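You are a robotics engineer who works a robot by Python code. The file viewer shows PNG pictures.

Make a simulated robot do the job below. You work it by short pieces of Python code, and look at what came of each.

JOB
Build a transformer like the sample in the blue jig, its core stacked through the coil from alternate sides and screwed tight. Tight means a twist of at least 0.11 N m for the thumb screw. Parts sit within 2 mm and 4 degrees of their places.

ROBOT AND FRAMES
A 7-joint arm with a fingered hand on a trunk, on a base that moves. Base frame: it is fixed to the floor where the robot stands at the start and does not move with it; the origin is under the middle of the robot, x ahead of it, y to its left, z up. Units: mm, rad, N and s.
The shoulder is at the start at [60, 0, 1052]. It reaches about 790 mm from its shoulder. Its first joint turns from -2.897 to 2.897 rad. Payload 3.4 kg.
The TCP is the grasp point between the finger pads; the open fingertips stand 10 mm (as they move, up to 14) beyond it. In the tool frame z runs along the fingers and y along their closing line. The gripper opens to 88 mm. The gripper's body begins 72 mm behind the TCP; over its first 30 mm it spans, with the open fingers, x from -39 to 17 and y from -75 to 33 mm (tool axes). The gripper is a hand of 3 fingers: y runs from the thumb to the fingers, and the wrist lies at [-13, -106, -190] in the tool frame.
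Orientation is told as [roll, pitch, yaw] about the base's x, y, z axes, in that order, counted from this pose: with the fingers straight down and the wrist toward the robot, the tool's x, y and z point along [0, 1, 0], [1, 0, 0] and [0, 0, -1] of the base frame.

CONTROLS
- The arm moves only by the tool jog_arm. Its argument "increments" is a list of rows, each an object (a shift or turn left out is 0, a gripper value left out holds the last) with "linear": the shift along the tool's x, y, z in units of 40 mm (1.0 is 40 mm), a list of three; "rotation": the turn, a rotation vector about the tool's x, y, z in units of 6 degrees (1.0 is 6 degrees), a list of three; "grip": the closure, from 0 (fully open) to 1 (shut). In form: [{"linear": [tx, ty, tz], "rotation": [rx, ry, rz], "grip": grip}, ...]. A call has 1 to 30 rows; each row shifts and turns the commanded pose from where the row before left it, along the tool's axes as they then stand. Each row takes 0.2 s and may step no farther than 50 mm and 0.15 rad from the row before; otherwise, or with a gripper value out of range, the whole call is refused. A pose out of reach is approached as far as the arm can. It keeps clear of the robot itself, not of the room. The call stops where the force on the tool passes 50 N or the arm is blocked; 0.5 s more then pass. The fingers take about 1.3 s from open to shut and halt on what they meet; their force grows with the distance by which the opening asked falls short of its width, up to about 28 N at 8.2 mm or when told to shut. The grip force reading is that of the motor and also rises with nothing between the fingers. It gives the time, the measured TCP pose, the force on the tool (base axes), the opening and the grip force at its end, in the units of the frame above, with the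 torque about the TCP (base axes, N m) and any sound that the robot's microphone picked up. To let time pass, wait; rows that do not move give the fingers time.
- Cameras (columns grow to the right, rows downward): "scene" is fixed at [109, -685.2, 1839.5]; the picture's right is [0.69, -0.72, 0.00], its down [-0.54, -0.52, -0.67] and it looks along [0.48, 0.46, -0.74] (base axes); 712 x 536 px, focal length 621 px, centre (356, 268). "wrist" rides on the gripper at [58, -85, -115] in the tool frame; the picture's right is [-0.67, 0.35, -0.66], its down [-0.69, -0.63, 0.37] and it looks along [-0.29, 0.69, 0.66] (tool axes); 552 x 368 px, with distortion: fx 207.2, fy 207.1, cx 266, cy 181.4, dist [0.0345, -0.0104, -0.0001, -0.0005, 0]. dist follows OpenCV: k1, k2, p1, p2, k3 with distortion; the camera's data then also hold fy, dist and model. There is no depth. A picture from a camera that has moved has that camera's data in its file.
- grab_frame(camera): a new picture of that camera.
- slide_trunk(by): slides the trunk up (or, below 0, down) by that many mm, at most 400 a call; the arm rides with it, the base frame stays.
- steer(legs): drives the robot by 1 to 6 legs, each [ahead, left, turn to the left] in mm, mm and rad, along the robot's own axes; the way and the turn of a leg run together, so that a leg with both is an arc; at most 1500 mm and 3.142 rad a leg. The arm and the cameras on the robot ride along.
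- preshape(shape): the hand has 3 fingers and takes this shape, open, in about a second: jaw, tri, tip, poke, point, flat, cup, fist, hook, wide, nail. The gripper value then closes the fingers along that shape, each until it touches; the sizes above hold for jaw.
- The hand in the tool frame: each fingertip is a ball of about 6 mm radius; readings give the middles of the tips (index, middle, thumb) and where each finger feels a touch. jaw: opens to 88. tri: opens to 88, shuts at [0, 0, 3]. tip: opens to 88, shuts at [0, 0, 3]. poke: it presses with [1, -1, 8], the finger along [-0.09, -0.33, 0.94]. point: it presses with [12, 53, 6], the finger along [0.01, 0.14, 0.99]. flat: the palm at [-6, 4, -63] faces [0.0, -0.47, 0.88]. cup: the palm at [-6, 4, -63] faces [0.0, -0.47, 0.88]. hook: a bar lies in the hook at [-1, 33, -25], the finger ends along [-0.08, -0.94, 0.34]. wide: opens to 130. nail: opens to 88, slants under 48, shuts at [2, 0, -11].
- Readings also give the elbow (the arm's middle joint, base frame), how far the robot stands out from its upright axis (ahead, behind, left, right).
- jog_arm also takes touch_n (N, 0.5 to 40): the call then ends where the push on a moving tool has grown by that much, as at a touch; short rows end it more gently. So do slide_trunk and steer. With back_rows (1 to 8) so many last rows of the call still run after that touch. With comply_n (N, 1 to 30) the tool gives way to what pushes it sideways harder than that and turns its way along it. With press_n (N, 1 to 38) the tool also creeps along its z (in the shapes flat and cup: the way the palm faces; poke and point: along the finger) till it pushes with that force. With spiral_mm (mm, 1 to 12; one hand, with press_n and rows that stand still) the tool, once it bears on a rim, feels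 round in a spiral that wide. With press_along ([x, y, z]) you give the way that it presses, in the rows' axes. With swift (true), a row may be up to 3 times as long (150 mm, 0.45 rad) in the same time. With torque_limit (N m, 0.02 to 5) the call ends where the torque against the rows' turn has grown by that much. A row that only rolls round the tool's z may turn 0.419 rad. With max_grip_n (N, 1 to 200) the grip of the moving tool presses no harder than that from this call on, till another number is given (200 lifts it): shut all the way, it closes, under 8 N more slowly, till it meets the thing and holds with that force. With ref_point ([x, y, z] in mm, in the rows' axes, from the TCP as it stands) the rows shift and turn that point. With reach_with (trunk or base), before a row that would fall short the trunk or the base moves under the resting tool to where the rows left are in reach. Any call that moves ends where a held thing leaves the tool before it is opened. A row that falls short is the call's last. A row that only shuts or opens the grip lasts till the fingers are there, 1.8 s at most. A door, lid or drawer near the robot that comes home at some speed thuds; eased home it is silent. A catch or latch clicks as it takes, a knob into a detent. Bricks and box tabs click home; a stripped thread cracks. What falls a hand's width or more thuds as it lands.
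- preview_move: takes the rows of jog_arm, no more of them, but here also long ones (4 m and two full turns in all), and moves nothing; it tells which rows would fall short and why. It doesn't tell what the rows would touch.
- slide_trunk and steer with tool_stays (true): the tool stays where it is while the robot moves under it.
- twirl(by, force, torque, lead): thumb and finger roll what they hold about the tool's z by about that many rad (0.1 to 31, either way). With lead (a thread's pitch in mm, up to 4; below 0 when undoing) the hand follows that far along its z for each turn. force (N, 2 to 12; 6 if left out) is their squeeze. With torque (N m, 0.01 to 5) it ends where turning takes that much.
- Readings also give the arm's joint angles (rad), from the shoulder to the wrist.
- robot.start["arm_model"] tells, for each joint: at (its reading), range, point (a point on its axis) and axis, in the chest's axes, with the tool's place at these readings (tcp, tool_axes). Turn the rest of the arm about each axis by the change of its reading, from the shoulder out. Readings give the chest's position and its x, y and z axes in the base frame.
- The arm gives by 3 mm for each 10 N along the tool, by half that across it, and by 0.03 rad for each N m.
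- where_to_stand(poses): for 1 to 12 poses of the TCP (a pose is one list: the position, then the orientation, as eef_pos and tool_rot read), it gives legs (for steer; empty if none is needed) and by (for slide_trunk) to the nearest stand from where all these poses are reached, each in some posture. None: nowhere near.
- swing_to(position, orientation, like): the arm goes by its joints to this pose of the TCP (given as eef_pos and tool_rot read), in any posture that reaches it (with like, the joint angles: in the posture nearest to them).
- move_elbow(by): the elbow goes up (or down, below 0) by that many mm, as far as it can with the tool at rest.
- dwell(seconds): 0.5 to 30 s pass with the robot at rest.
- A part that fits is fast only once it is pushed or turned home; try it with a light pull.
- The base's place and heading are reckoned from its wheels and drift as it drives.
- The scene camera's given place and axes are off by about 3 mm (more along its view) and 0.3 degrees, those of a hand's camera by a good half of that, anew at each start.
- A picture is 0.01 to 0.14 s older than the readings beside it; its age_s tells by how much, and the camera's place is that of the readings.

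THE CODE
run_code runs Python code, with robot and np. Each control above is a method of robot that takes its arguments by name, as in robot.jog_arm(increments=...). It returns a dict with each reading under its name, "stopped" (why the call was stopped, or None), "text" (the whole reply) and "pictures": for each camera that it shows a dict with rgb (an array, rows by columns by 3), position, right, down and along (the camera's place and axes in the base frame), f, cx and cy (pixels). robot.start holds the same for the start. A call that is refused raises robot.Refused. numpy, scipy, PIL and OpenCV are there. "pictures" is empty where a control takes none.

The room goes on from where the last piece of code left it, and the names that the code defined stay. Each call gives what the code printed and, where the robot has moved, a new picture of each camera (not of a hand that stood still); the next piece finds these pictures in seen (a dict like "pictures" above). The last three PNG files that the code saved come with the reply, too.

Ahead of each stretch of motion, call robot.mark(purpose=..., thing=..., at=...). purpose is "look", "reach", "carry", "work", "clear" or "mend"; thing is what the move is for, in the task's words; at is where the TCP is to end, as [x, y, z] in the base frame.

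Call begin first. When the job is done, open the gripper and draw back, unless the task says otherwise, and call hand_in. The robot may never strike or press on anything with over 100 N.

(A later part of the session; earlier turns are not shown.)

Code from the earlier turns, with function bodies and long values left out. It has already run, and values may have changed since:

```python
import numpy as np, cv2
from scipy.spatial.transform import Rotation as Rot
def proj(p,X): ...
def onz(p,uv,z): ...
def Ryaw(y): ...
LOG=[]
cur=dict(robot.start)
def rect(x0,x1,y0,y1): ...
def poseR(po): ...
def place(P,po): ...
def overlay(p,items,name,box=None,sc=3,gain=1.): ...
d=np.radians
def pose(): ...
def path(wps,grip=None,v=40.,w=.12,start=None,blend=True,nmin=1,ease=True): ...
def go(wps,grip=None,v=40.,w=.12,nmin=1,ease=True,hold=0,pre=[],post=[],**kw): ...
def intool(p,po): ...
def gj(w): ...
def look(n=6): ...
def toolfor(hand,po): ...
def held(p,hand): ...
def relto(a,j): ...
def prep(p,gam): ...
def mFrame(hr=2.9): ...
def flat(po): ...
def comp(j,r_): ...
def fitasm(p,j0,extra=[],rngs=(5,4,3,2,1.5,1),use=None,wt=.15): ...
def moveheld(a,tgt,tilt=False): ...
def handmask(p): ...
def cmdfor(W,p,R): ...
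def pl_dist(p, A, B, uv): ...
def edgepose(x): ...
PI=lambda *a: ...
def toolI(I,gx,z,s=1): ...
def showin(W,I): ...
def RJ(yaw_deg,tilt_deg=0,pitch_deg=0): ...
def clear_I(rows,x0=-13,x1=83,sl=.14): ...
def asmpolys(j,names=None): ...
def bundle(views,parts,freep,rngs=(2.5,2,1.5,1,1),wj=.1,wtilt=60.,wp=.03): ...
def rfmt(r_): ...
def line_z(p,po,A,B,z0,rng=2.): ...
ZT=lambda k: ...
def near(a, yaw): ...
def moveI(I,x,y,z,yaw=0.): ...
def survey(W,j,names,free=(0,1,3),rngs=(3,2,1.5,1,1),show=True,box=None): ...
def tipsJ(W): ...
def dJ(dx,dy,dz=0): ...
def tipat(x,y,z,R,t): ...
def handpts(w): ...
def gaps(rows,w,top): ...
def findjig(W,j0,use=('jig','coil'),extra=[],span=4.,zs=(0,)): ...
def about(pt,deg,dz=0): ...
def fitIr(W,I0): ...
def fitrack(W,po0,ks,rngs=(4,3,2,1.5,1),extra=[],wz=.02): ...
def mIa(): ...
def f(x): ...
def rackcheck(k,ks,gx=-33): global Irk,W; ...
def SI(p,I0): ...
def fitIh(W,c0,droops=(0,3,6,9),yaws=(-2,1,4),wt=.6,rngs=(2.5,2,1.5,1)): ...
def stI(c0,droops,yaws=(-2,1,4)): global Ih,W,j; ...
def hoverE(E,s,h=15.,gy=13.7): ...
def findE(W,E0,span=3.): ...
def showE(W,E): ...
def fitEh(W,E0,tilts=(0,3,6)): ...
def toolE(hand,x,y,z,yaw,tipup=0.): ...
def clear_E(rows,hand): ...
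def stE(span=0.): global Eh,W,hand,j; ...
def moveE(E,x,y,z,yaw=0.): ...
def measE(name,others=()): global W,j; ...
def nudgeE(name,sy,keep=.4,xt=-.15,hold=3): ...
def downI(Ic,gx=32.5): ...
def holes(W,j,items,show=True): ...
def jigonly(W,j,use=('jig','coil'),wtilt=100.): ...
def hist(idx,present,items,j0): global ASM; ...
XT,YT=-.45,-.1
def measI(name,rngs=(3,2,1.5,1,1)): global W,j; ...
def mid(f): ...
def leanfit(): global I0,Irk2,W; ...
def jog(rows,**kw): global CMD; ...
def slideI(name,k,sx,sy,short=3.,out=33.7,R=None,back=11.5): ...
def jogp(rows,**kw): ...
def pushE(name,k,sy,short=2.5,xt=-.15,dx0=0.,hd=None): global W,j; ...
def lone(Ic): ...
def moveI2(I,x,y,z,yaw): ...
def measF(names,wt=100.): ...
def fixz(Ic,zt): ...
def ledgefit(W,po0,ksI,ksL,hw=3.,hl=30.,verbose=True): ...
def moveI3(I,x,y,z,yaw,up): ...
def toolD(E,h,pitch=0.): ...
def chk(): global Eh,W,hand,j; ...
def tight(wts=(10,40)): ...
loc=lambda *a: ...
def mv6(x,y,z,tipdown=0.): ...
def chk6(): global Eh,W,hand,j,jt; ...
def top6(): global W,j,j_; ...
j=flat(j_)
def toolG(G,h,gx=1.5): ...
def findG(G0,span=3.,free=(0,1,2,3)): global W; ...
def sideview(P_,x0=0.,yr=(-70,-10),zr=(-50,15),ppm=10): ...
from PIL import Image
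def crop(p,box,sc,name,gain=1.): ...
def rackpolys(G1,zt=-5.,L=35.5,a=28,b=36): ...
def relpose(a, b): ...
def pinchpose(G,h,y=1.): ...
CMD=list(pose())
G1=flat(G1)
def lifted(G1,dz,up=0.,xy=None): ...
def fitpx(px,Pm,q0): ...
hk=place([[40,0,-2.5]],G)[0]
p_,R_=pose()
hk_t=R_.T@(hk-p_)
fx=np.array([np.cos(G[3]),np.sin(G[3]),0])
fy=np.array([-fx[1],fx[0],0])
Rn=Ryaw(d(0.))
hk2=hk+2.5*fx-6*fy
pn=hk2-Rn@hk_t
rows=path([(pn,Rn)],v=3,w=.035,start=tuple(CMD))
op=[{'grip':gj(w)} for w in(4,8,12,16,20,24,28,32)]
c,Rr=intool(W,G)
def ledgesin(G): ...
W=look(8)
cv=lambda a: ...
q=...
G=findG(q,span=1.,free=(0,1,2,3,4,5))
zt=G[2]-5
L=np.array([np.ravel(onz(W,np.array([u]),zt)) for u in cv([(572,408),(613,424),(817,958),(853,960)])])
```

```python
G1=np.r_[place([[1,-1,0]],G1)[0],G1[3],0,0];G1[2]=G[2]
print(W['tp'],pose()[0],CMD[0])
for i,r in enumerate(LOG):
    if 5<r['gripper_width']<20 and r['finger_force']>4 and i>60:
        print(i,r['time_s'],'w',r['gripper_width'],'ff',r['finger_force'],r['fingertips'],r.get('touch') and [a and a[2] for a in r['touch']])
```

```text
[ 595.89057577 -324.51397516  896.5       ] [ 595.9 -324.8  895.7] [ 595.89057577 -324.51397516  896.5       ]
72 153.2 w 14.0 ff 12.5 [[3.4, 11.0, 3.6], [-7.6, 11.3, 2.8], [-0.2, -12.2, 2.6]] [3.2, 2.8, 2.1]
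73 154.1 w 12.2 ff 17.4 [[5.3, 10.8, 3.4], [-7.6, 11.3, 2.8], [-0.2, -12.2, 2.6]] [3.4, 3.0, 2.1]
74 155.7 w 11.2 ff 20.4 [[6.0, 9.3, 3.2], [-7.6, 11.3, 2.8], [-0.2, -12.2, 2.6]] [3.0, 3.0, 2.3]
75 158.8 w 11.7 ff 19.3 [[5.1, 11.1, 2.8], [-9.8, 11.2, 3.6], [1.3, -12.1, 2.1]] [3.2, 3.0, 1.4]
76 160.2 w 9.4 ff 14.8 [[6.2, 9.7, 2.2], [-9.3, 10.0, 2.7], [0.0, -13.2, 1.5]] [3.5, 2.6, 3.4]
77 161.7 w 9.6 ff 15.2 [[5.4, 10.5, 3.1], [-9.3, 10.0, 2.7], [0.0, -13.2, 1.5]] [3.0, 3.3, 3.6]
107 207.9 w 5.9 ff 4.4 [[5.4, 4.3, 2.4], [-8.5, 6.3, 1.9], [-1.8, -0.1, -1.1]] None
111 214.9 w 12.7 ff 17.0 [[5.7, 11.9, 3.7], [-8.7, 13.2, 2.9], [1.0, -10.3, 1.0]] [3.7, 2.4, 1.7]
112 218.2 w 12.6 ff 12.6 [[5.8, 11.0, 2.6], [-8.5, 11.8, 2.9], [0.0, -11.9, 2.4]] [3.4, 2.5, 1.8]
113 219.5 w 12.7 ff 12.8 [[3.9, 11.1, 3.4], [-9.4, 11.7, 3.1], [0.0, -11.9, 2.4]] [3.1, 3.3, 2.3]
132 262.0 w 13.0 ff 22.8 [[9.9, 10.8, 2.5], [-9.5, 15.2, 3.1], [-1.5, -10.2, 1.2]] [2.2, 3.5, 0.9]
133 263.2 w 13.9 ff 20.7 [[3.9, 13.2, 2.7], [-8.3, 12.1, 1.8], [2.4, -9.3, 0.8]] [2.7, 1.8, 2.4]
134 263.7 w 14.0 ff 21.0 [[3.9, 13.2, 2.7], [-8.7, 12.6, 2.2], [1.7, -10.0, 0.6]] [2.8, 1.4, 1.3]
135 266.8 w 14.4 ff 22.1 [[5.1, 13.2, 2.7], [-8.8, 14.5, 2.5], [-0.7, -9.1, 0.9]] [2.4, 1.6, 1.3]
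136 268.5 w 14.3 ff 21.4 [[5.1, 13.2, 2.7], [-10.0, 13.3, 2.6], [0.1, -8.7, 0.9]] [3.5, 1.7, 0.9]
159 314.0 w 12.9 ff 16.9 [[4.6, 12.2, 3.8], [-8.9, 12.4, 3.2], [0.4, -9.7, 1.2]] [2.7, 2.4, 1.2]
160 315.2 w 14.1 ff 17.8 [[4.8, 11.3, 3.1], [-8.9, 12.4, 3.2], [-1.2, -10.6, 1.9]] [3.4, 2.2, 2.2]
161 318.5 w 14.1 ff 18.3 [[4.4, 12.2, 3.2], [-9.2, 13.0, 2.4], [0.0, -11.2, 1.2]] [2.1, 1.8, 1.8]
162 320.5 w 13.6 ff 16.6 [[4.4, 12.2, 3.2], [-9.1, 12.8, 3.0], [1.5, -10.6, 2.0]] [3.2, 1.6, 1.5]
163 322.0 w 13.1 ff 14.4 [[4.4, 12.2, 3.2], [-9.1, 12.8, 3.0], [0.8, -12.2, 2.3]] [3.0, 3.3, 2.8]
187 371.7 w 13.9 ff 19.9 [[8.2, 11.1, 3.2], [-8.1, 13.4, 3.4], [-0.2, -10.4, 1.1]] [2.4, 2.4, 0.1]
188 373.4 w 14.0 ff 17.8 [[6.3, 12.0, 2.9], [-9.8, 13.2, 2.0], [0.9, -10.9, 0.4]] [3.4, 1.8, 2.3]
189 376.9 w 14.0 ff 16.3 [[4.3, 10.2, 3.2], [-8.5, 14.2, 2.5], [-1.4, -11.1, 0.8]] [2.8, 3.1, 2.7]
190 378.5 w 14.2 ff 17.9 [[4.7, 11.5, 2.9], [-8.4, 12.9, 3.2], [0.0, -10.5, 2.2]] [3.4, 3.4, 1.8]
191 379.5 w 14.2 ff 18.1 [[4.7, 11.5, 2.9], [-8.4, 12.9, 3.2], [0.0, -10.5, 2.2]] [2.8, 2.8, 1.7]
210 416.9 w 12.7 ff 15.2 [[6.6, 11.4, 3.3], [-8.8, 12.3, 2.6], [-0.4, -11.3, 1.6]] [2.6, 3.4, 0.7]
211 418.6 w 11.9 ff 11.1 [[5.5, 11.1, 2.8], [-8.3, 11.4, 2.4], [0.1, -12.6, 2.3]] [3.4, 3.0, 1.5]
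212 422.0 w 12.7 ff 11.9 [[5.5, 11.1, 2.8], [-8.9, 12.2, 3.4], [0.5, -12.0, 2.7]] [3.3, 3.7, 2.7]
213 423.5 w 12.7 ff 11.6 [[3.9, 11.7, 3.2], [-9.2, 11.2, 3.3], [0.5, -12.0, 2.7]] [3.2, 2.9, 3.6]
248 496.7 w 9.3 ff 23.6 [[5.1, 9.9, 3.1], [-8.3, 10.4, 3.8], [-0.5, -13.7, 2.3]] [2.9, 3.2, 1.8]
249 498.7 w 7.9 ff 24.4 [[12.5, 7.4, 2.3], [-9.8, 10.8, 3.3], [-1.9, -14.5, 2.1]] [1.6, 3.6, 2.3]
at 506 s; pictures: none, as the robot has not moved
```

```python
G=flat(G)
pg=place([[40,1.,0.1]],G)[0];Rg=Ryaw(G[3])
hand=(Rg.T@(G[:3]-pg),Rg.T@poseR(G))
Gt=G1.copy();Gt[3]-=d(2.);Gt[:2]=place([[0,.5,0]],G1)[0][:2]
pe,Re=toolfor(hand,Gt)
Gm=G.copy();pm=pg+(pe-pg)*.3;Rm_=Ryaw((G[3]+Gt[3])/2)
r1=path([(pg,Rg)],v=4,w=.09,start=tuple(CMD))
r2=path([(pm,Rm_,2),(pe,Re)],v=4,w=.07,start=(pg,Rg))
print(pg,pe,len(r1),len(r2),robot.preview_move(increments=r1+r2)['text'])
robot.mark(purpose='mend',thing='green frame',at=[float(a) for a in pg])
jogp(r1+[{'grip':1.0},{}],max_grip_n=10)
G=findG(G,span=1.5,free=(0,1,2,3,4,5))
c,Rr=intool(W,G);print('bar centre in tool',(c+Rr@[40,0,0]).round(2),relto(G,G1))
overlay(W,[[place(q,G) for q in mFrame()],rackpolys(G1,L=30)],'w.png',gain=1.6)
```

```text
[ 602.10091454 -319.77083241  899.65033445] [ 593.64165782 -321.1816889   899.65033445] 5 9 every row is in reach
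fingertips at the last pose, as now bent (base frame): [[613.0, -311.0, 895.0], [618.0, -325.0, 895.0], [571.0, -326.0, 897.0]]
t 508.4 stop None p [601.5, -318.9, 898.4] rot [-0.001, 0.005, -0.23] F [0.8, -0.3, -0.3] T [0.05, 0.0, 0.02] w 11.3 ff 10.1
   meas-cmd [-0.6   0.87 -1.25] [0.01 0.29 0.34] rows 7 q [0.805, 0.942, -0.293, 1.061, 0.937, 0.897, -1.333]
G 561.23 -310.60 900.45 yaw -13.65 tilt 0.20 0.07 {'n': 226, 'med': 0.084, 'inl': 0.95} centre in tool [ -0.43 -41.89  -0.58] x axis [-0.007  1.    -0.003] y axis [ 1.     0.007 -0.004] [[5.1, 8.9, 4.3], [-9.4, 10.8, 3.0], [0.1, -15.2, 3.0]] [[4.7, 5.4, 4.4], [-8.9, 5.4, 2.9], [-0.4, -11.8, 2.2]]
bar centre in tool [-0.72 -1.89 -0.71] dx 11.57 dy 18.91 dz 0.90 dyaw -29.04 tilt 0.20 0.07
at 508 s; pictures: scene, wrist, w.png
```

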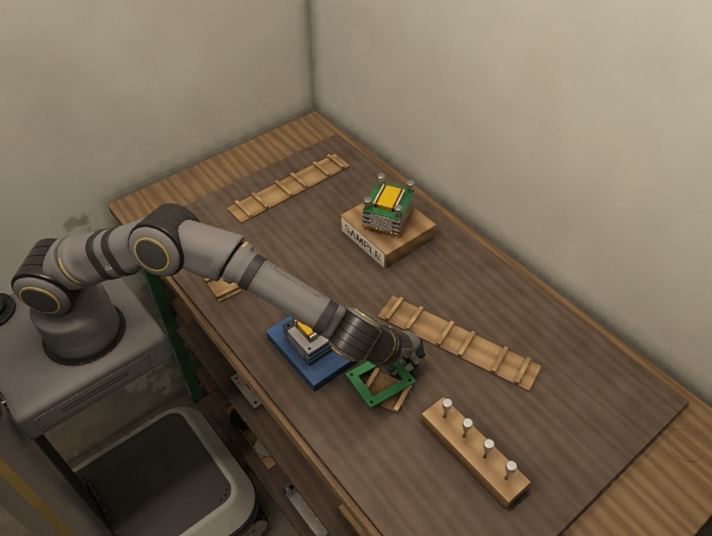

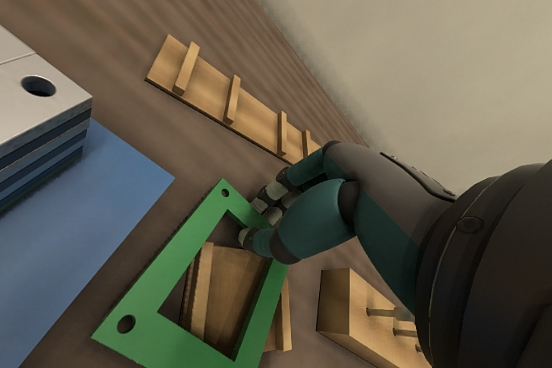

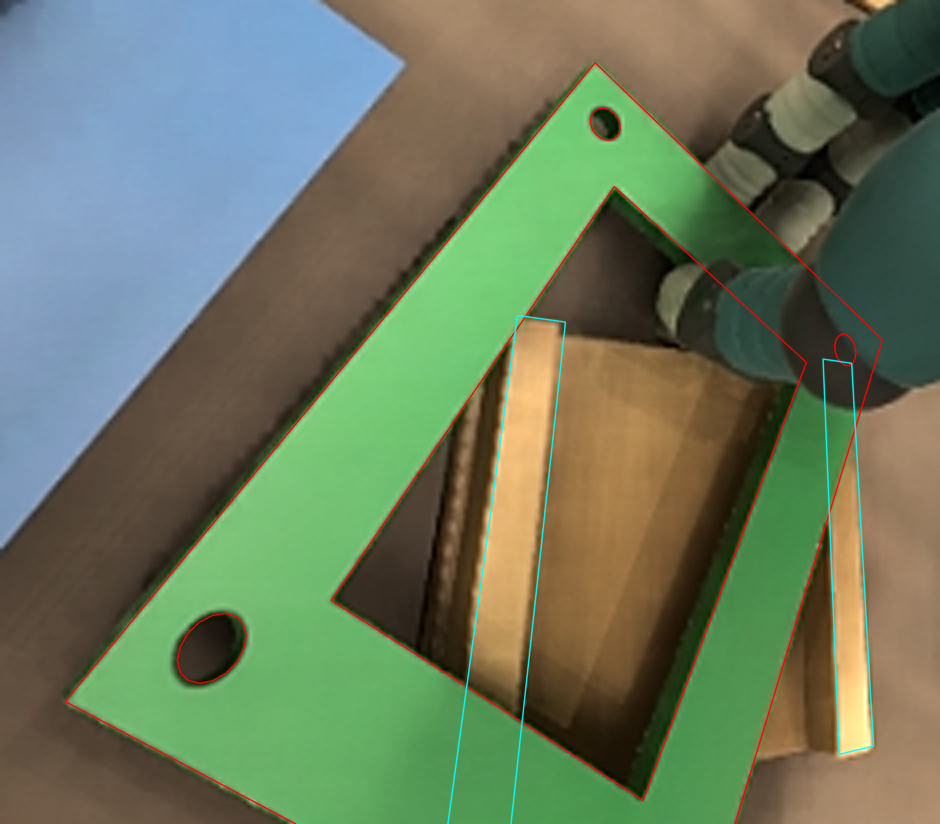

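```python
Gt=G1.copy();Gt[3]-=d(2.);Gt[:2]=place([[0,.5,0]],G1)[0][:2];Gt[2]=G[2]+1.0
pe,Re=moveheld(flat(G),Gt)
pm=CMD[0]+(pe-CMD[0])*[.3,.3,1];Rm_=Ryaw((G[3]+Gt[3])/2)
r2=path([(pm,Rm_,2),(pe,Re)],v=4,w=.08,start=tuple(CMD))
robot.mark(purpose='mend',thing='green frame',at=[float(a) for a in pe])
jogp(r2+[{},{'grip':gj(30)},{}])
G=findG(Gt-[0,0,1,0,0,0],span=2.5,free=(0,1,2,3,4,5))
c,Rr=intool(W,G);print('bar centre in tool',(c+Rr@[40,0,0]).round(2),relto(G,G1))
overlay(W,[[place(q,G) for q in mFrame()],rackpolys(G1,L=30)],'w.png',gain=1.6)
```

```text
t 511.7 stop None p [594.6, -320.3, 900.1] rot [0.0, 0.001, 0.235] F [0.5, -1.1, -0.2] T [0.01, 0.03, -0.01] w 30.6 ff 0.1
   meas-cmd [-0.94  0.71 -0.55] [-0.01  0.06 -0.06] rows 11 q [0.953, 1.255, -0.216, 0.471, 0.857, 1.358, -1.529]
G 554.82 -328.81 899.72 yaw 9.75 tilt 0.12 -0.14 {'n': 244, 'med': 0.136, 'inl': 0.92} centre in tool [  1.9  -41.42   1.  ] x axis [-0.065  0.998 -0.004] y axis [ 0.998  0.065 -0.001] [[4.8, 21.1, 2.9], [-9.4, 20.0, 3.0], [-0.4, -22.0, 2.0]] None
bar centre in tool [-0.7  -1.5   0.82] dx 0.55 dy 3.05 dz 0.17 dyaw -5.64 tilt 0.12 -0.14
at 512 s; pictures: scene, wrist, w.png
```

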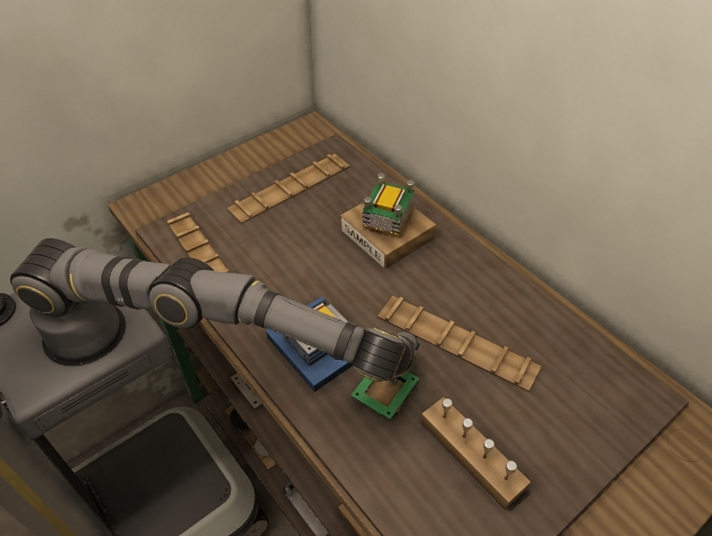

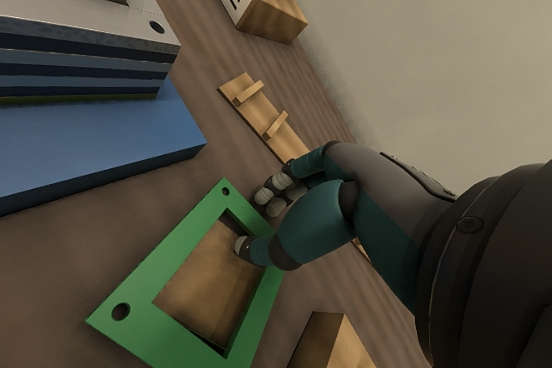

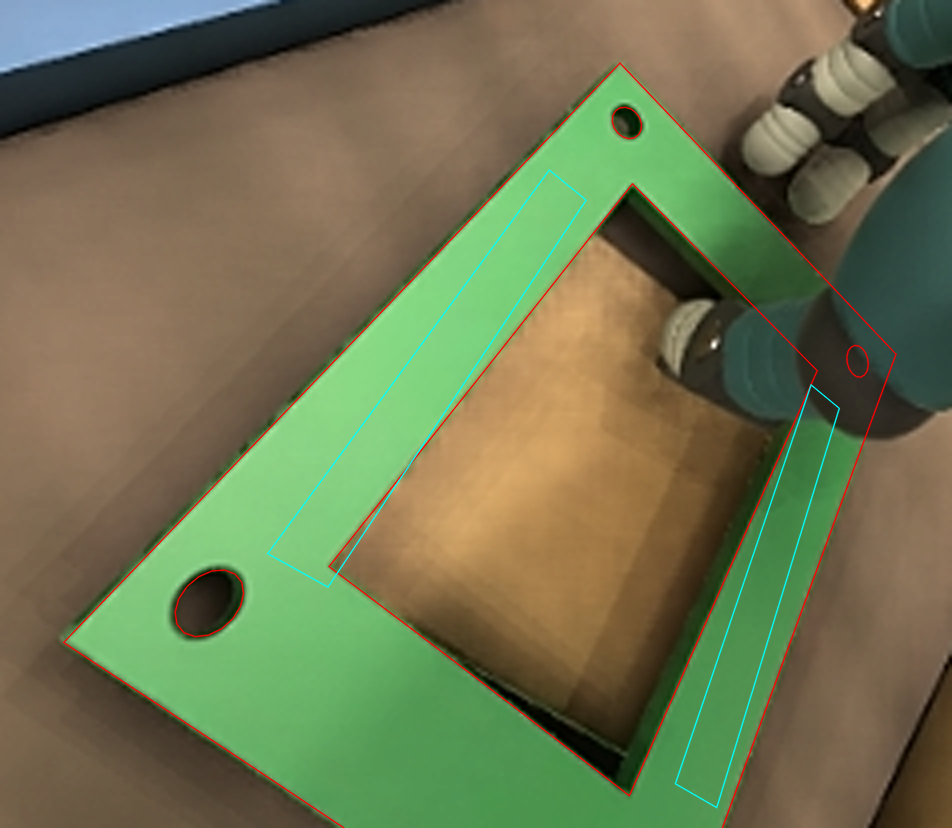

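```python
G=flat(G)
def deep(G,h,gx=1.5,gy=0.): return place([[gx,gy,h]],G)[0],Ryaw(G[3]-np.pi/2)@Rot.from_euler('x',d(-1.5)).as_matrix()
ph,Rh=deep(G,17,gy=-.8)
rows=path([(CMD[0]+[0,0,24],CMD[1],10),(ph+[0,0,7],Rh,5),(ph,Rh)],grip=(0.,3),v=30,w=.14,start=tuple(CMD))
robot.mark(purpose='reach',thing='green frame',at=[float(a) for a in ph])
jogp(rows+[{}]*2)
G=findG(G,span=2.5)
overlay(W,[[place(q,G) for q in mFrame()]],'w.png',gain=1.6)
j=findjig(W,j,use=('jig',),span=3.);print(cur['text'])
```

```text
t 515.0 stop None p [556.7, -329.2, 915.4] rot [0.004, -0.028, -1.401] F [0.3, 0.0, -0.5] T [0.02, 0.03, -0.02] w 82.4 ff 0.1
   meas-cmd [ 0.27  0.15 -1.32] [-0.06 -0.24 -0.02] rows 16 q [0.19, 0.894, -0.958, 1.471, 0.749, 0.503, 0.023]
G 552.57 -329.25 899.79 yaw 9.52 {'n': 236, 'med': 0.104, 'inl': 0.98} centre in tool [-3.84 -1.22 16.89] x axis [1.    0.003 0.003] y axis [ 0.003 -1.    -0.028] [[4.8, 48.9, 1.7], [-9.5, 50.0, 2.8], [-0.3, -49.1, 1.4]] None
code9:46: RuntimeWarning: invalid value encountered in cast
  if 'mask' in p: ok&=~p['mask'][np.clip(uv[:,1].round().astype(int),0,H-1),np.clip(uv[:,0].round().astype(int),0,W-1)]
jig 539.61 -174.52 903.16 yaw -7.15 {'n': 49, 'med': 0.052, 'inl': 1.0}
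time_s: 515.0
eef_pos: [556.7, -329.2, 915.4]
tool_rot: [0.004, -0.028, -1.401]
ft_force: [0.3, 0.0, -0.5]
mean force: [-0.04, -0.18, -0.36]
wrist_torque: [0.02, 0.03, -0.02]
gripper_width: 82.4
finger_force: 0.1
shape: jaw
fingertips: [[4.8, 48.9, 1.7], [-9.5, 50.0, 2.8], [-0.3, -49.1, 1.4]]
joint angles: [0.19, 0.894, -0.958, 1.471, 0.749, 0.503, 0.023]
elbow: [446.6, 64.9, 1199.5]
joints allow a turn about the tool's z of: [1.222, -1.745]
trunk travel left (down, up): [-524.0, 66.0]
robot x, y, heading: [192.4, 166.4, -0.121]
stands out: [465.0, 260.0, 278.0, 512.0]
chest position: [192.2, 164.8, 1051.9]
chest axes: [[0.9927, -0.1204, 0.0001], [0.1204, 0.9927, 0.0], [-0.0001, 0.0, 1.0]]
at 515 s; pictures: scene, wrist, w.png
```

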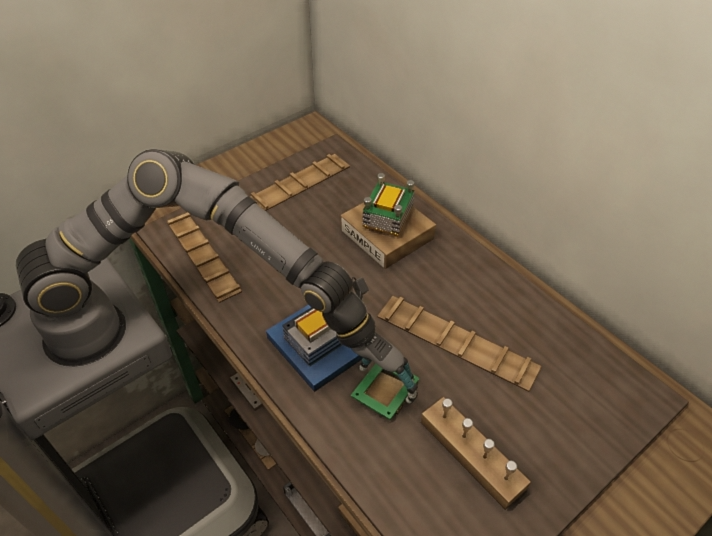

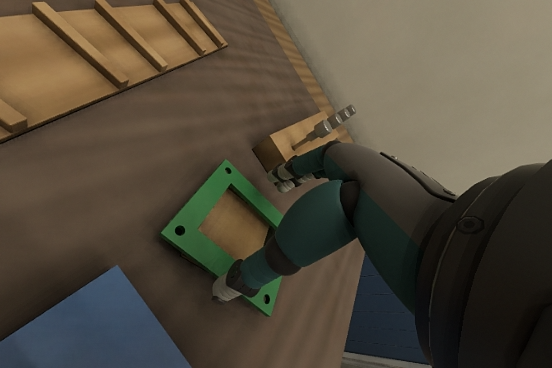

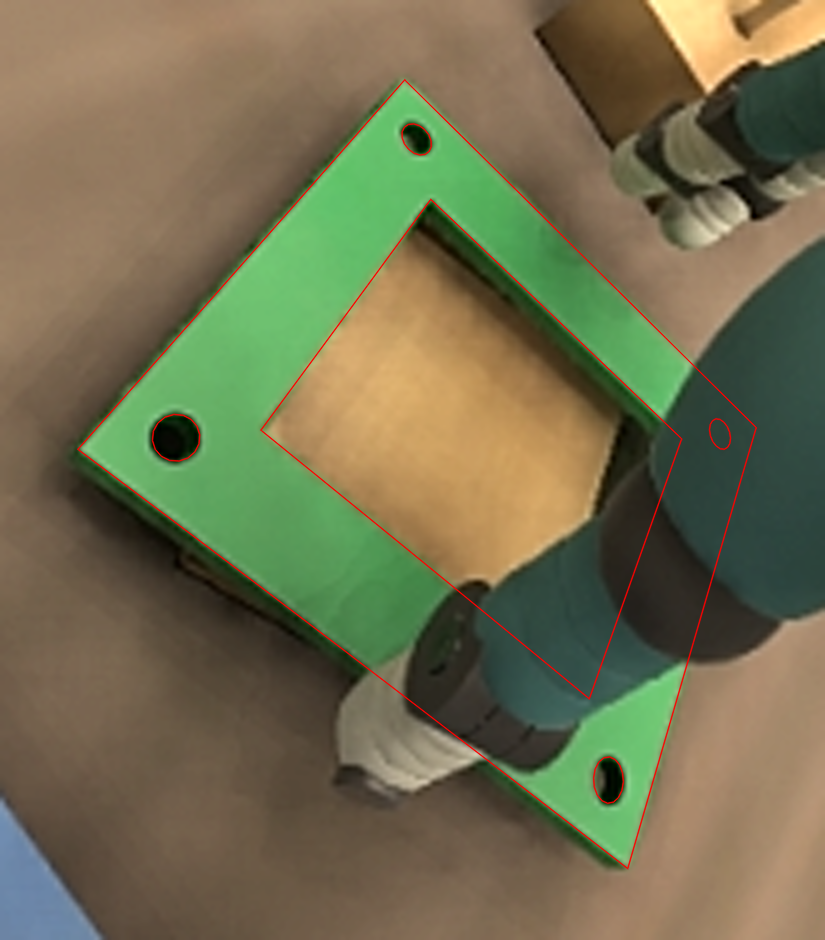

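```python
pg,Rg=deep(G,-3.2,gx=1.2,gy=-.8)
# preview the whole delivery first
hand=(Rg.T@(place([[0,-.8,0]],G)[0]-pg),Rg.T@poseR(G))
T_h=comp(j,np.array([XT,YT,56+5+7,0,0,0.]));T_s=comp(j,np.array([XT,YT,45.8+3,0,0,0.]))
th=toolfor(hand,T_h);ts=toolfor(hand,T_s)
r1=path([(pg,Rg)],v=12,start=tuple(CMD))
r2=path([(np.r_[pg[:2],th[0][2]+8],Rg,25),(th[0]+[0,0,8],th[1],6),th],v=35,start=(pg,Rg))
r3=path([ts],v=6,start=th)
print(len(r1),len(r2),len(r3),th[0],robot.preview_move(increments=r1+r2+r3)['text'])
robot.mark(purpose='reach',thing='green frame',at=[float(a) for a in pg])
jog(r1+[{}],touch_n=6);print(cur['fingertips'],cur.get('touch'))
G=findG(G,span=1.5,free=(0,1,2,3,4,5))
overlay(W,[[place(q,G) for q in mFrame()]],'w.png',gain=1.6)
```

```text
4 9 5 [ 540.34669747 -174.71613341  967.96137217] every row is in reach
fingertips at the last pose, as now bent (base frame): [[540.0, -224.0, 948.0], [525.0, -223.0, 947.0], [547.0, -125.0, 946.0]]
t 516.4 stop None p [555.3, -330.4, 896.4] rot [0.003, -0.027, -1.403] F [0.3, 0.2, 0.5] T [0.02, 0.02, 0.0] w 82.4 ff 0.1
   meas-cmd [ 1.42 -0.56 -0.19] [-0.02 -0.18  0.1 ] rows 5 q [0.213, 0.915, -0.916, 1.484, 0.77, 0.456, 0.003]
[[4.8, 48.9, 1.7], [-9.5, 50.0, 2.8], [-0.3, -49.1, 1.4]] None
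G 551.89 -328.76 899.49 yaw 9.56 tilt 0.32 -0.21 {'n': 220, 'med': 0.104, 'inl': 0.98} centre in tool [-1.78 -1.33 -2.94] x axis [ 1.     0.002 -0.002] y axis [ 0.002 -0.999 -0.032] [[4.8, 48.9, 1.7], [-9.5, 50.0, 2.8], [-0.3, -49.1, 1.4]] None
at 516 s; pictures: scene, wrist, w.png
```

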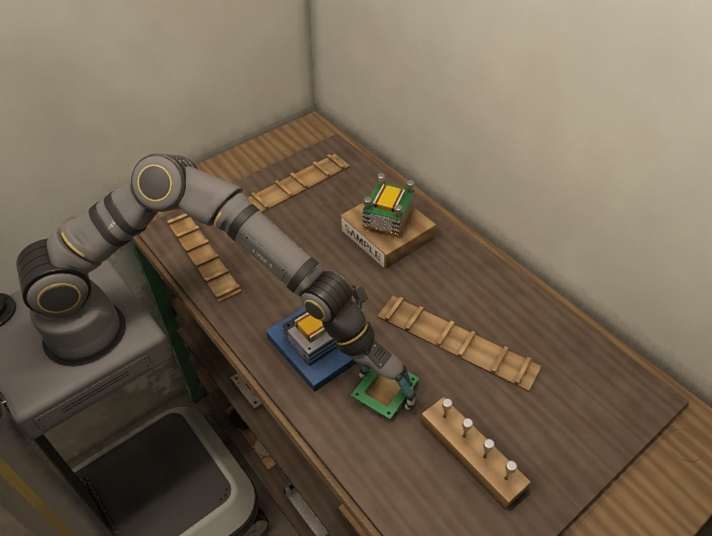

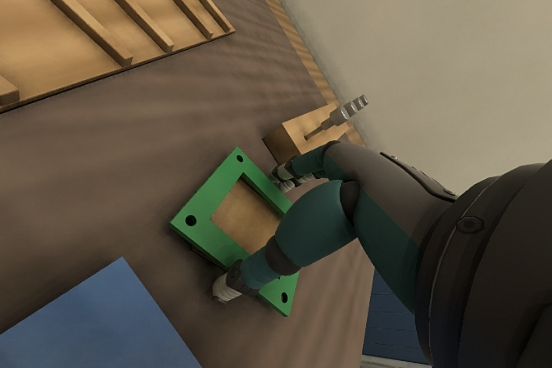

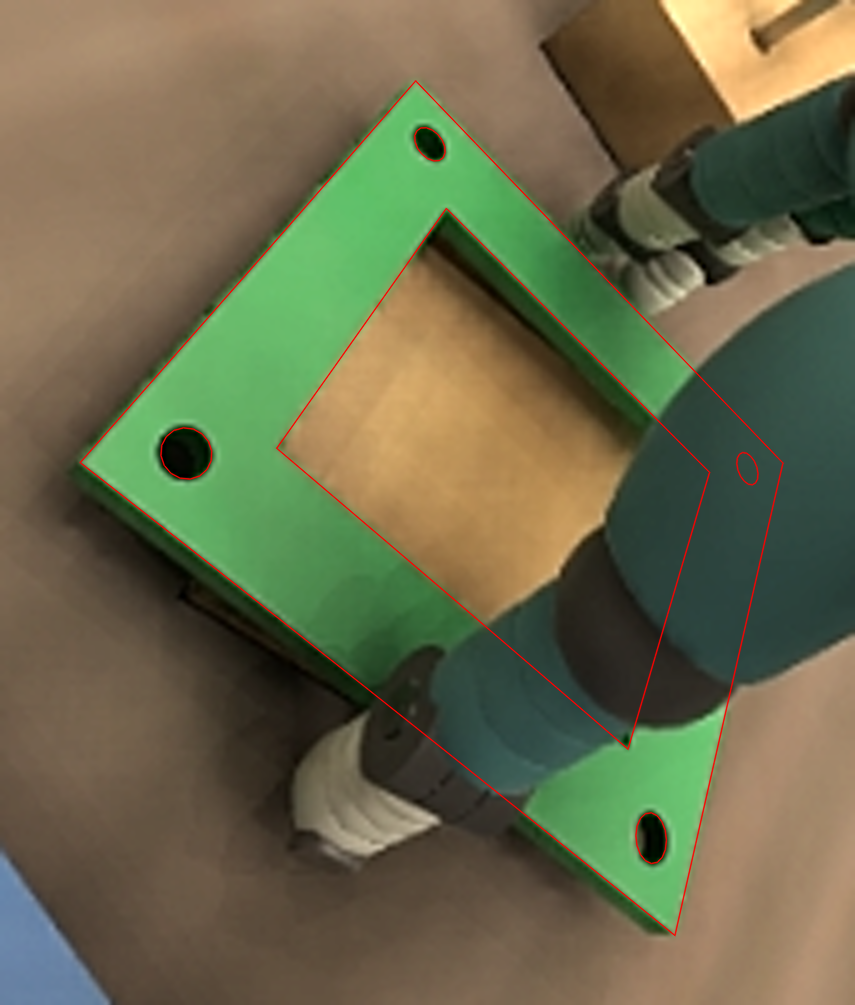

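```python
jog([{'linear':[0,0,1.2/40]},{'grip':1.0},{}],max_grip_n=12)
G=findG(G,span=1.,free=(0,1,2,3,4,5));c,Rr=intool(W,G)
print('top at thumb/fingers',(c+Rr@[0,40,0]).round(2),(c+Rr@[0,-40,0]).round(2))
assert cur.get('touch') and sum(t_ is not None for t_ in cur['touch'])>=2 and cur['touch'][2] is not None
robot.mark(purpose='carry',thing='green frame',at=[float(a) for a in th[0]])
go([(CMD[0]+[0,0,8],CMD[1])],v=4,hold=1)
G=findG(held(look(1),(c,Rr)),span=1.,free=(0,1,2,3,4,5));c,Rr=intool(W,G)
print('top at thumb/fingers',(c+Rr@[0,40,0]).round(2),(c+Rr@[0,-40,0]).round(2))
overlay(W,[[place(q,G) for q in mFrame()]],'w.png',gain=1.6)
```

```text
t 517.7 stop None p [553.6, -330.4, 894.4] rot [0.003, -0.027, -1.401] F [0.7, -0.5, 0.6] T [0.04, -0.04, -0.03] w 75.0 ff 12.0
   meas-cmd [-0.29 -0.53 -0.99] [-0.02 -0.18  0.22] rows 3 q [0.215, 0.916, -0.913, 1.487, 0.77, 0.45, 0.0]
G 552.77 -331.86 900.24 yaw 9.84 tilt 0.25 -0.24 {'n': 217, 'med': 0.112, 'inl': 0.97} centre in tool [-1.42  1.89 -4.8 ] x axis [ 1.    -0.002 -0.002] y axis [-0.002 -1.    -0.031] [[5.1, 45.1, 2.9], [-9.1, 45.0, 2.9], [0.4, -43.3, 2.0]] [[5.2, 40.7, -2.9], [-8.3, 41.7, 1.7], [0.1, -39.2, -3.8]]
top at thumb/fingers [ -1.49 -38.09  -6.02] [-1.35 41.88 -3.58]
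t 519.0 stop None p [554.3, -330.4, 902.2] rot [-0.001, -0.028, -1.4] F [0.4, 0.4, -2.6] T [-0.02, 0.02, -0.02] w 74.7 ff 12.1
   meas-cmd [ 0.41 -0.53 -1.19] [-0.11  0.04  0.27] rows 5 q [0.208, 0.906, -0.927, 1.484, 0.759, 0.468, 0.007]
G 552.81 -331.79 908.27 yaw 10.08 tilt -0.54 3.56 {'n': 216, 'med': 0.101, 'inl': 0.96} centre in tool [-1.38  1.84 -4.83] x axis [ 0.998 -0.008  0.062] y axis [-0.006 -1.    -0.029] [[5.1, 45.1, 2.9], [-9.2, 44.6, 3.2], [0.4, -43.3, 2.0]] [[5.9, 41.1, -3.1], [-9.2, 41.3, 0.6], [-0.5, -39.7, -3.1]]
top at thumb/fingers [ -1.63 -38.15  -5.99] [-1.14 41.82 -3.67]
at 519 s; pictures: scene, wrist, w.png
```

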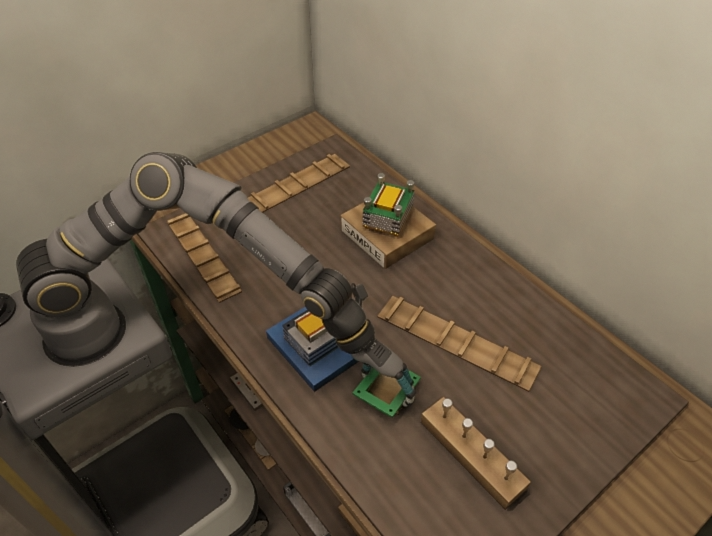

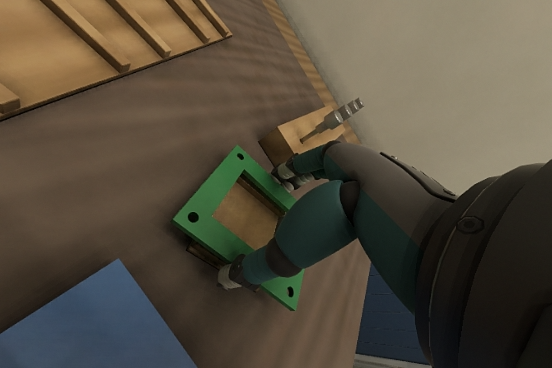

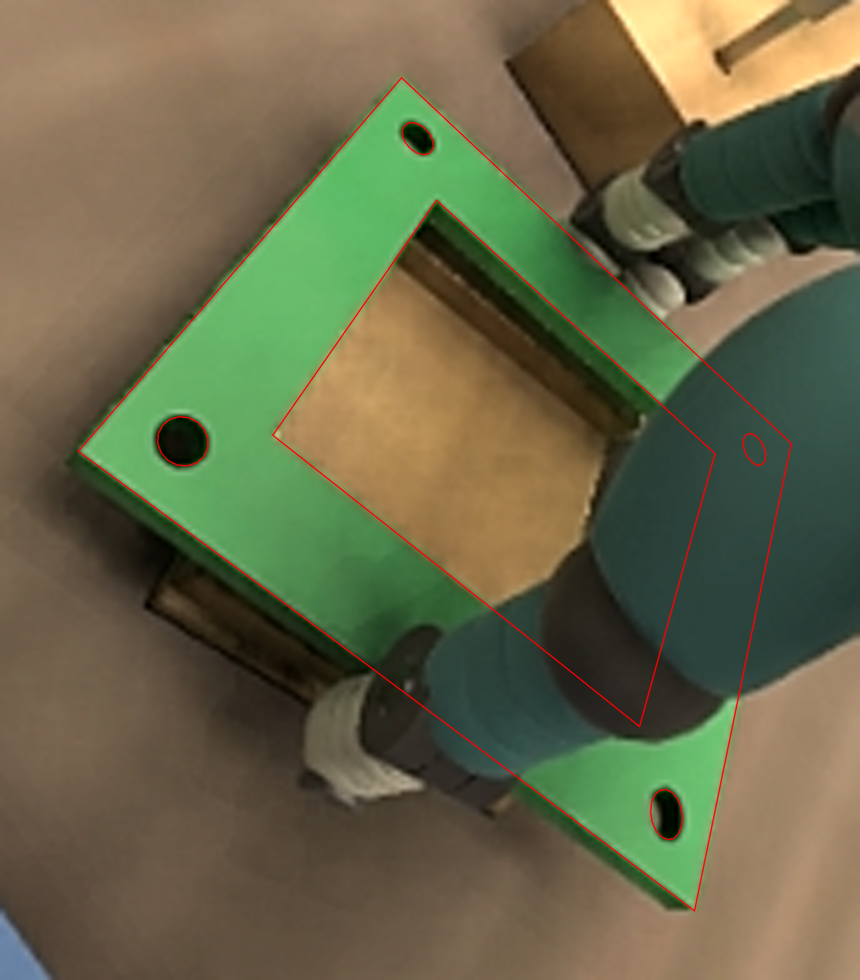

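```python
hand=(c,Rr)
T_h=comp(j,np.array([XT,YT,56+5+13,0,0,0.]));T_h[5]=d(-2.)
th=toolfor(hand,T_h)
rows=path([(np.r_[CMD[0][:2],th[0][2]+7],CMD[1],25),(th[0]+[0,0,7],th[1],6),th],v=35,start=tuple(CMD))
robot.mark(purpose='carry',thing='green frame',at=[float(a) for a in th[0]])
jogp(rows+[{}]*2)
G=findG(held(look(1),hand),span=1.,free=(0,1,2,3,4,5));c,Rr=intool(W,G)
print('top at thumb/fingers',(c+Rr@[0,40,0]).round(2),(c+Rr@[0,-40,0]).round(2))
overlay(W,[[place(q,G) for q in mFrame()],asmpolys(j,['E6','I6'])],'w.png',gain=1.6)
```

```text
t 521.4 stop None p [540.1, -171.7, 973.3] rot [0.099, -0.026, -1.706] F [0.6, -0.3, -1.1] T [0.0, 0.02, -0.01] w 74.3 ff 11.8
   meas-cmd [-1.12  1.4   0.85] [-0.13 -0.09 -0.1 ] rows 11 q [-0.686, 0.808, -1.559, 2.023, 0.593, 0.611, 0.572]
G 539.23 -174.72 977.06 yaw -6.96 tilt 0.15 0.16 {'n': 217, 'med': 0.09, 'inl': 0.88} centre in tool [-1.29  1.99 -4.72] x axis [ 0.995 -0.015  0.102] y axis [-0.012 -0.999 -0.03 ] [[5.1, 45.1, 2.9], [-10.2, 44.4, 3.4], [0.4, -43.3, 2.0]] [[6.0, 41.7, -2.6], [-8.9, 40.7, -0.5], [0.7, -39.6, -3.0]]
top at thumb/fingers [ -1.75 -37.99  -5.9 ] [-0.82 41.97 -3.53]
at 521 s; pictures: scene, wrist, w.png
```

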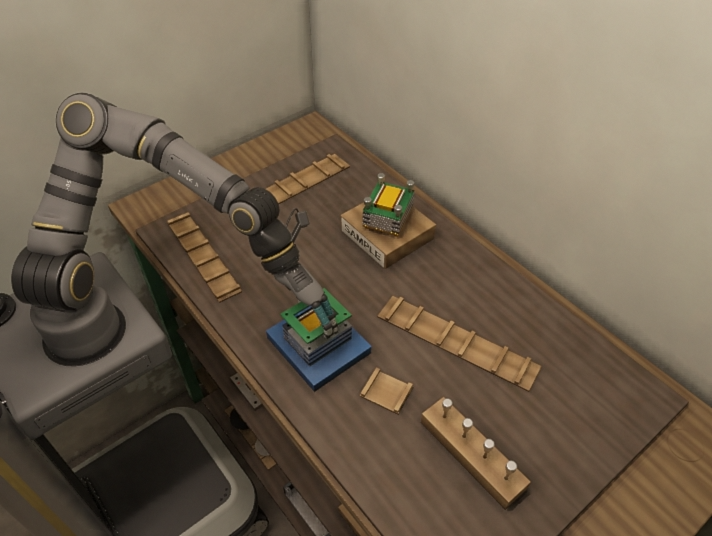

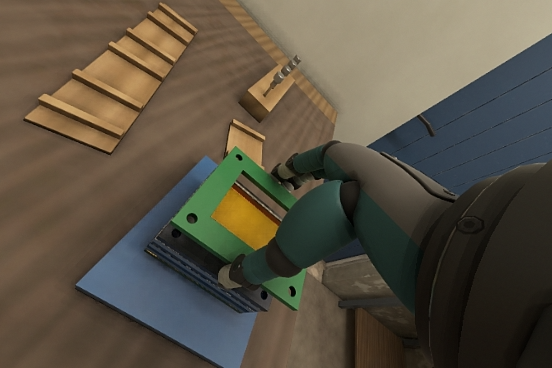

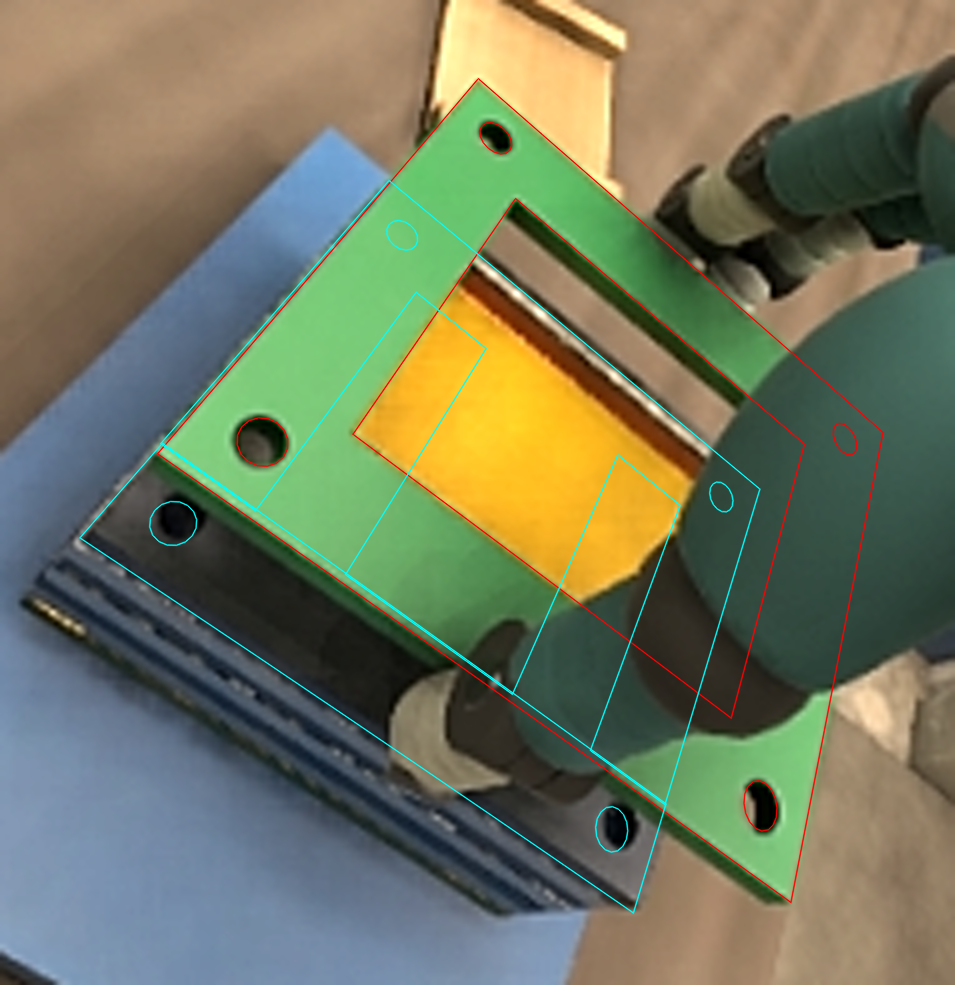

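```python
def maskframe(W,G,grow=1.5):
    m=np.zeros(W['rgb'].shape[:2],np.uint8)
    for x0,x1,y0,y1 in[(-48,48,24.5,40),(-48,48,-40,-24.5),(-48,-32,-40,40),(32,48,-40,40)]:
        q=rect(x0-grow,x1+grow,y0-grow,y1+grow);q=np.vstack([np.linspace(q[i],q[(i+1)%4],6) for i in range(4)])
        P=np.vstack([np.c_[q,np.zeros(len(q))],np.c_[q,np.full(len(q),-5.)]])
        cv2.fillConvexPoly(m,cv2.convexHull(np.round(proj(W,place(P,G))).astype(np.int32)),1)
    W2=dict(W);W2['mask']=W['mask']|(m>0);return W2
def regis(W,G,j0):
    W2=maskframe(W,G)
    jj=findjig(W2,j0,use=('jig','coil','I6','E6','brass'),span=1.5)
    holes(W2,jj,[('I6+',40,32,40.8),('I6-',-40,32,40.8)]);return jj,W2
ja=findjig(maskframe(W,G),j,use=('jig',),span=2.)
j2,W2=regis(W,G,ja)
print(relto(G,ja));print(relto(G,j2))
q,inf=fitasm(W2,j2,use=('jig','coil','I6','E6','brass'),rngs=(1.5,1.2,1,1))
c_=cv2.resize(np.clip(W['rgb'][140:368,60:320]*1.7,0,255).astype(np.uint8),None,fx=4.5,fy=4.5,interpolation=cv2.INTER_CUBIC)
for u in proj(W,inf['X']):
    if 0<u[0]<551 and 0<u[1]<367 and not W2['mask'][int(u[1]),int(u[0])]: cv2.circle(c_,tuple(np.round((u-[60,140]+.5)*4.5-.5).astype(int)),1,(255,0,0),-1)
Image.fromarray(c_).save('w.png')
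```

```text
jig 539.71 -174.93 905.15 yaw -7.13 {'n': 156, 'med': 0.067, 'inl': 1.0}
jig 539.69 -174.93 905.19 yaw -7.13 {'n': 283, 'med': 0.104, 'inl': 0.93}
  I6- x -40.53 y 31.92 r 3.05 n 8 | per mm of z: 0.61 0.40
dx -0.50 dy 0.14 dz 71.91 dyaw 0.17 tilt 0.15 0.16
dx -0.48 dy 0.15 dz 71.87 dyaw 0.18 tilt 0.15 0.16
at 521 s; pictures: w.png
```

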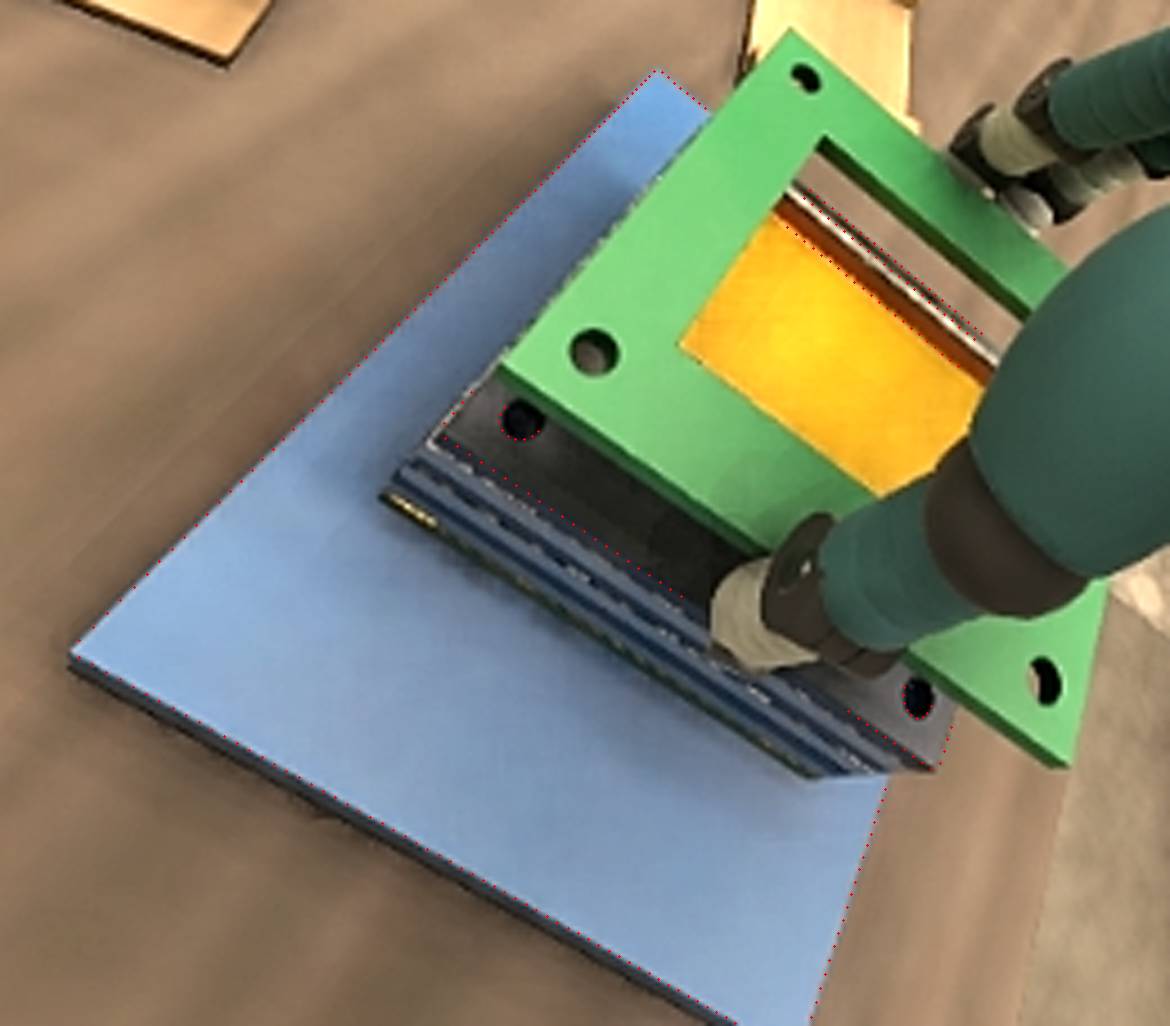

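```python
j=j2;hand=(c,Rr)
def meas():
    global G,c,Rr,hand,j
    G=findG(held(look(1),hand),span=.7,free=(0,1,2,3,4,5));c,Rr=intool(W,G);hand=(c,Rr)
    j,W2=regis(W,G,j);print('G rel',relto(G,j),'| top at thumb/fingers %.1f %.1f'%((c+Rr@[0,40,0])[2],(c+Rr@[0,-40,0])[2]))
    overlay(W,[[place(q,G) for q in mFrame()],asmpolys(j,['E6','I6'])],'w.png',gain=1.6)
T_=comp(j,np.array([-.3,-.1,63,0,0,0.]));T_[5]=d(-.5)
t_=moveheld(G,T_,True)
robot.mark(purpose='carry',thing='green frame',at=[float(a) for a in t_[0]])
jogp(path([t_],v=5,start=tuple(CMD))+[{}]*2);meas()
```

```text
t 522.6 stop None p [541.5, -172.0, 963.5] rot [0.11, -0.025, -1.705] F [-0.1, -0.1, -1.3] T [-0.02, 0.01, -0.03] w 74.2 ff 11.8
   meas-cmd [ 0.08  1.39 -0.1 ] [-0.01 -0.06  0.15] rows 6 q [-0.675, 0.801, -1.532, 2.039, 0.611, 0.576, 0.569]
G 539.29 -174.79 968.20 yaw -7.42 tilt 0.06 -3.17 {'n': 217, 'med': 0.1, 'inl': 0.9} centre in tool [-1.41  1.79 -4.74] x axis [ 0.998 -0.004  0.056] y axis [-0.002 -0.999 -0.033] [[3.3, 45.0, 3.3], [-9.6, 44.6, 3.7], [0.4, -43.3, 2.0]] [[5.0, 40.7, -2.8], [-8.7, 40.6, 0.2], [-0.1, -39.2, -3.3]]
jig 539.28 -174.75 904.97 yaw -7.14 {'n': 252, 'med': 0.103, 'inl': 0.88}
G rel dx 0.02 dy -0.04 dz 63.22 dyaw -0.28 tilt 0.06 -3.17 | top at thumb/fingers -6.1 -3.4
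at 523 s; pictures: scene, wrist, w.png
```

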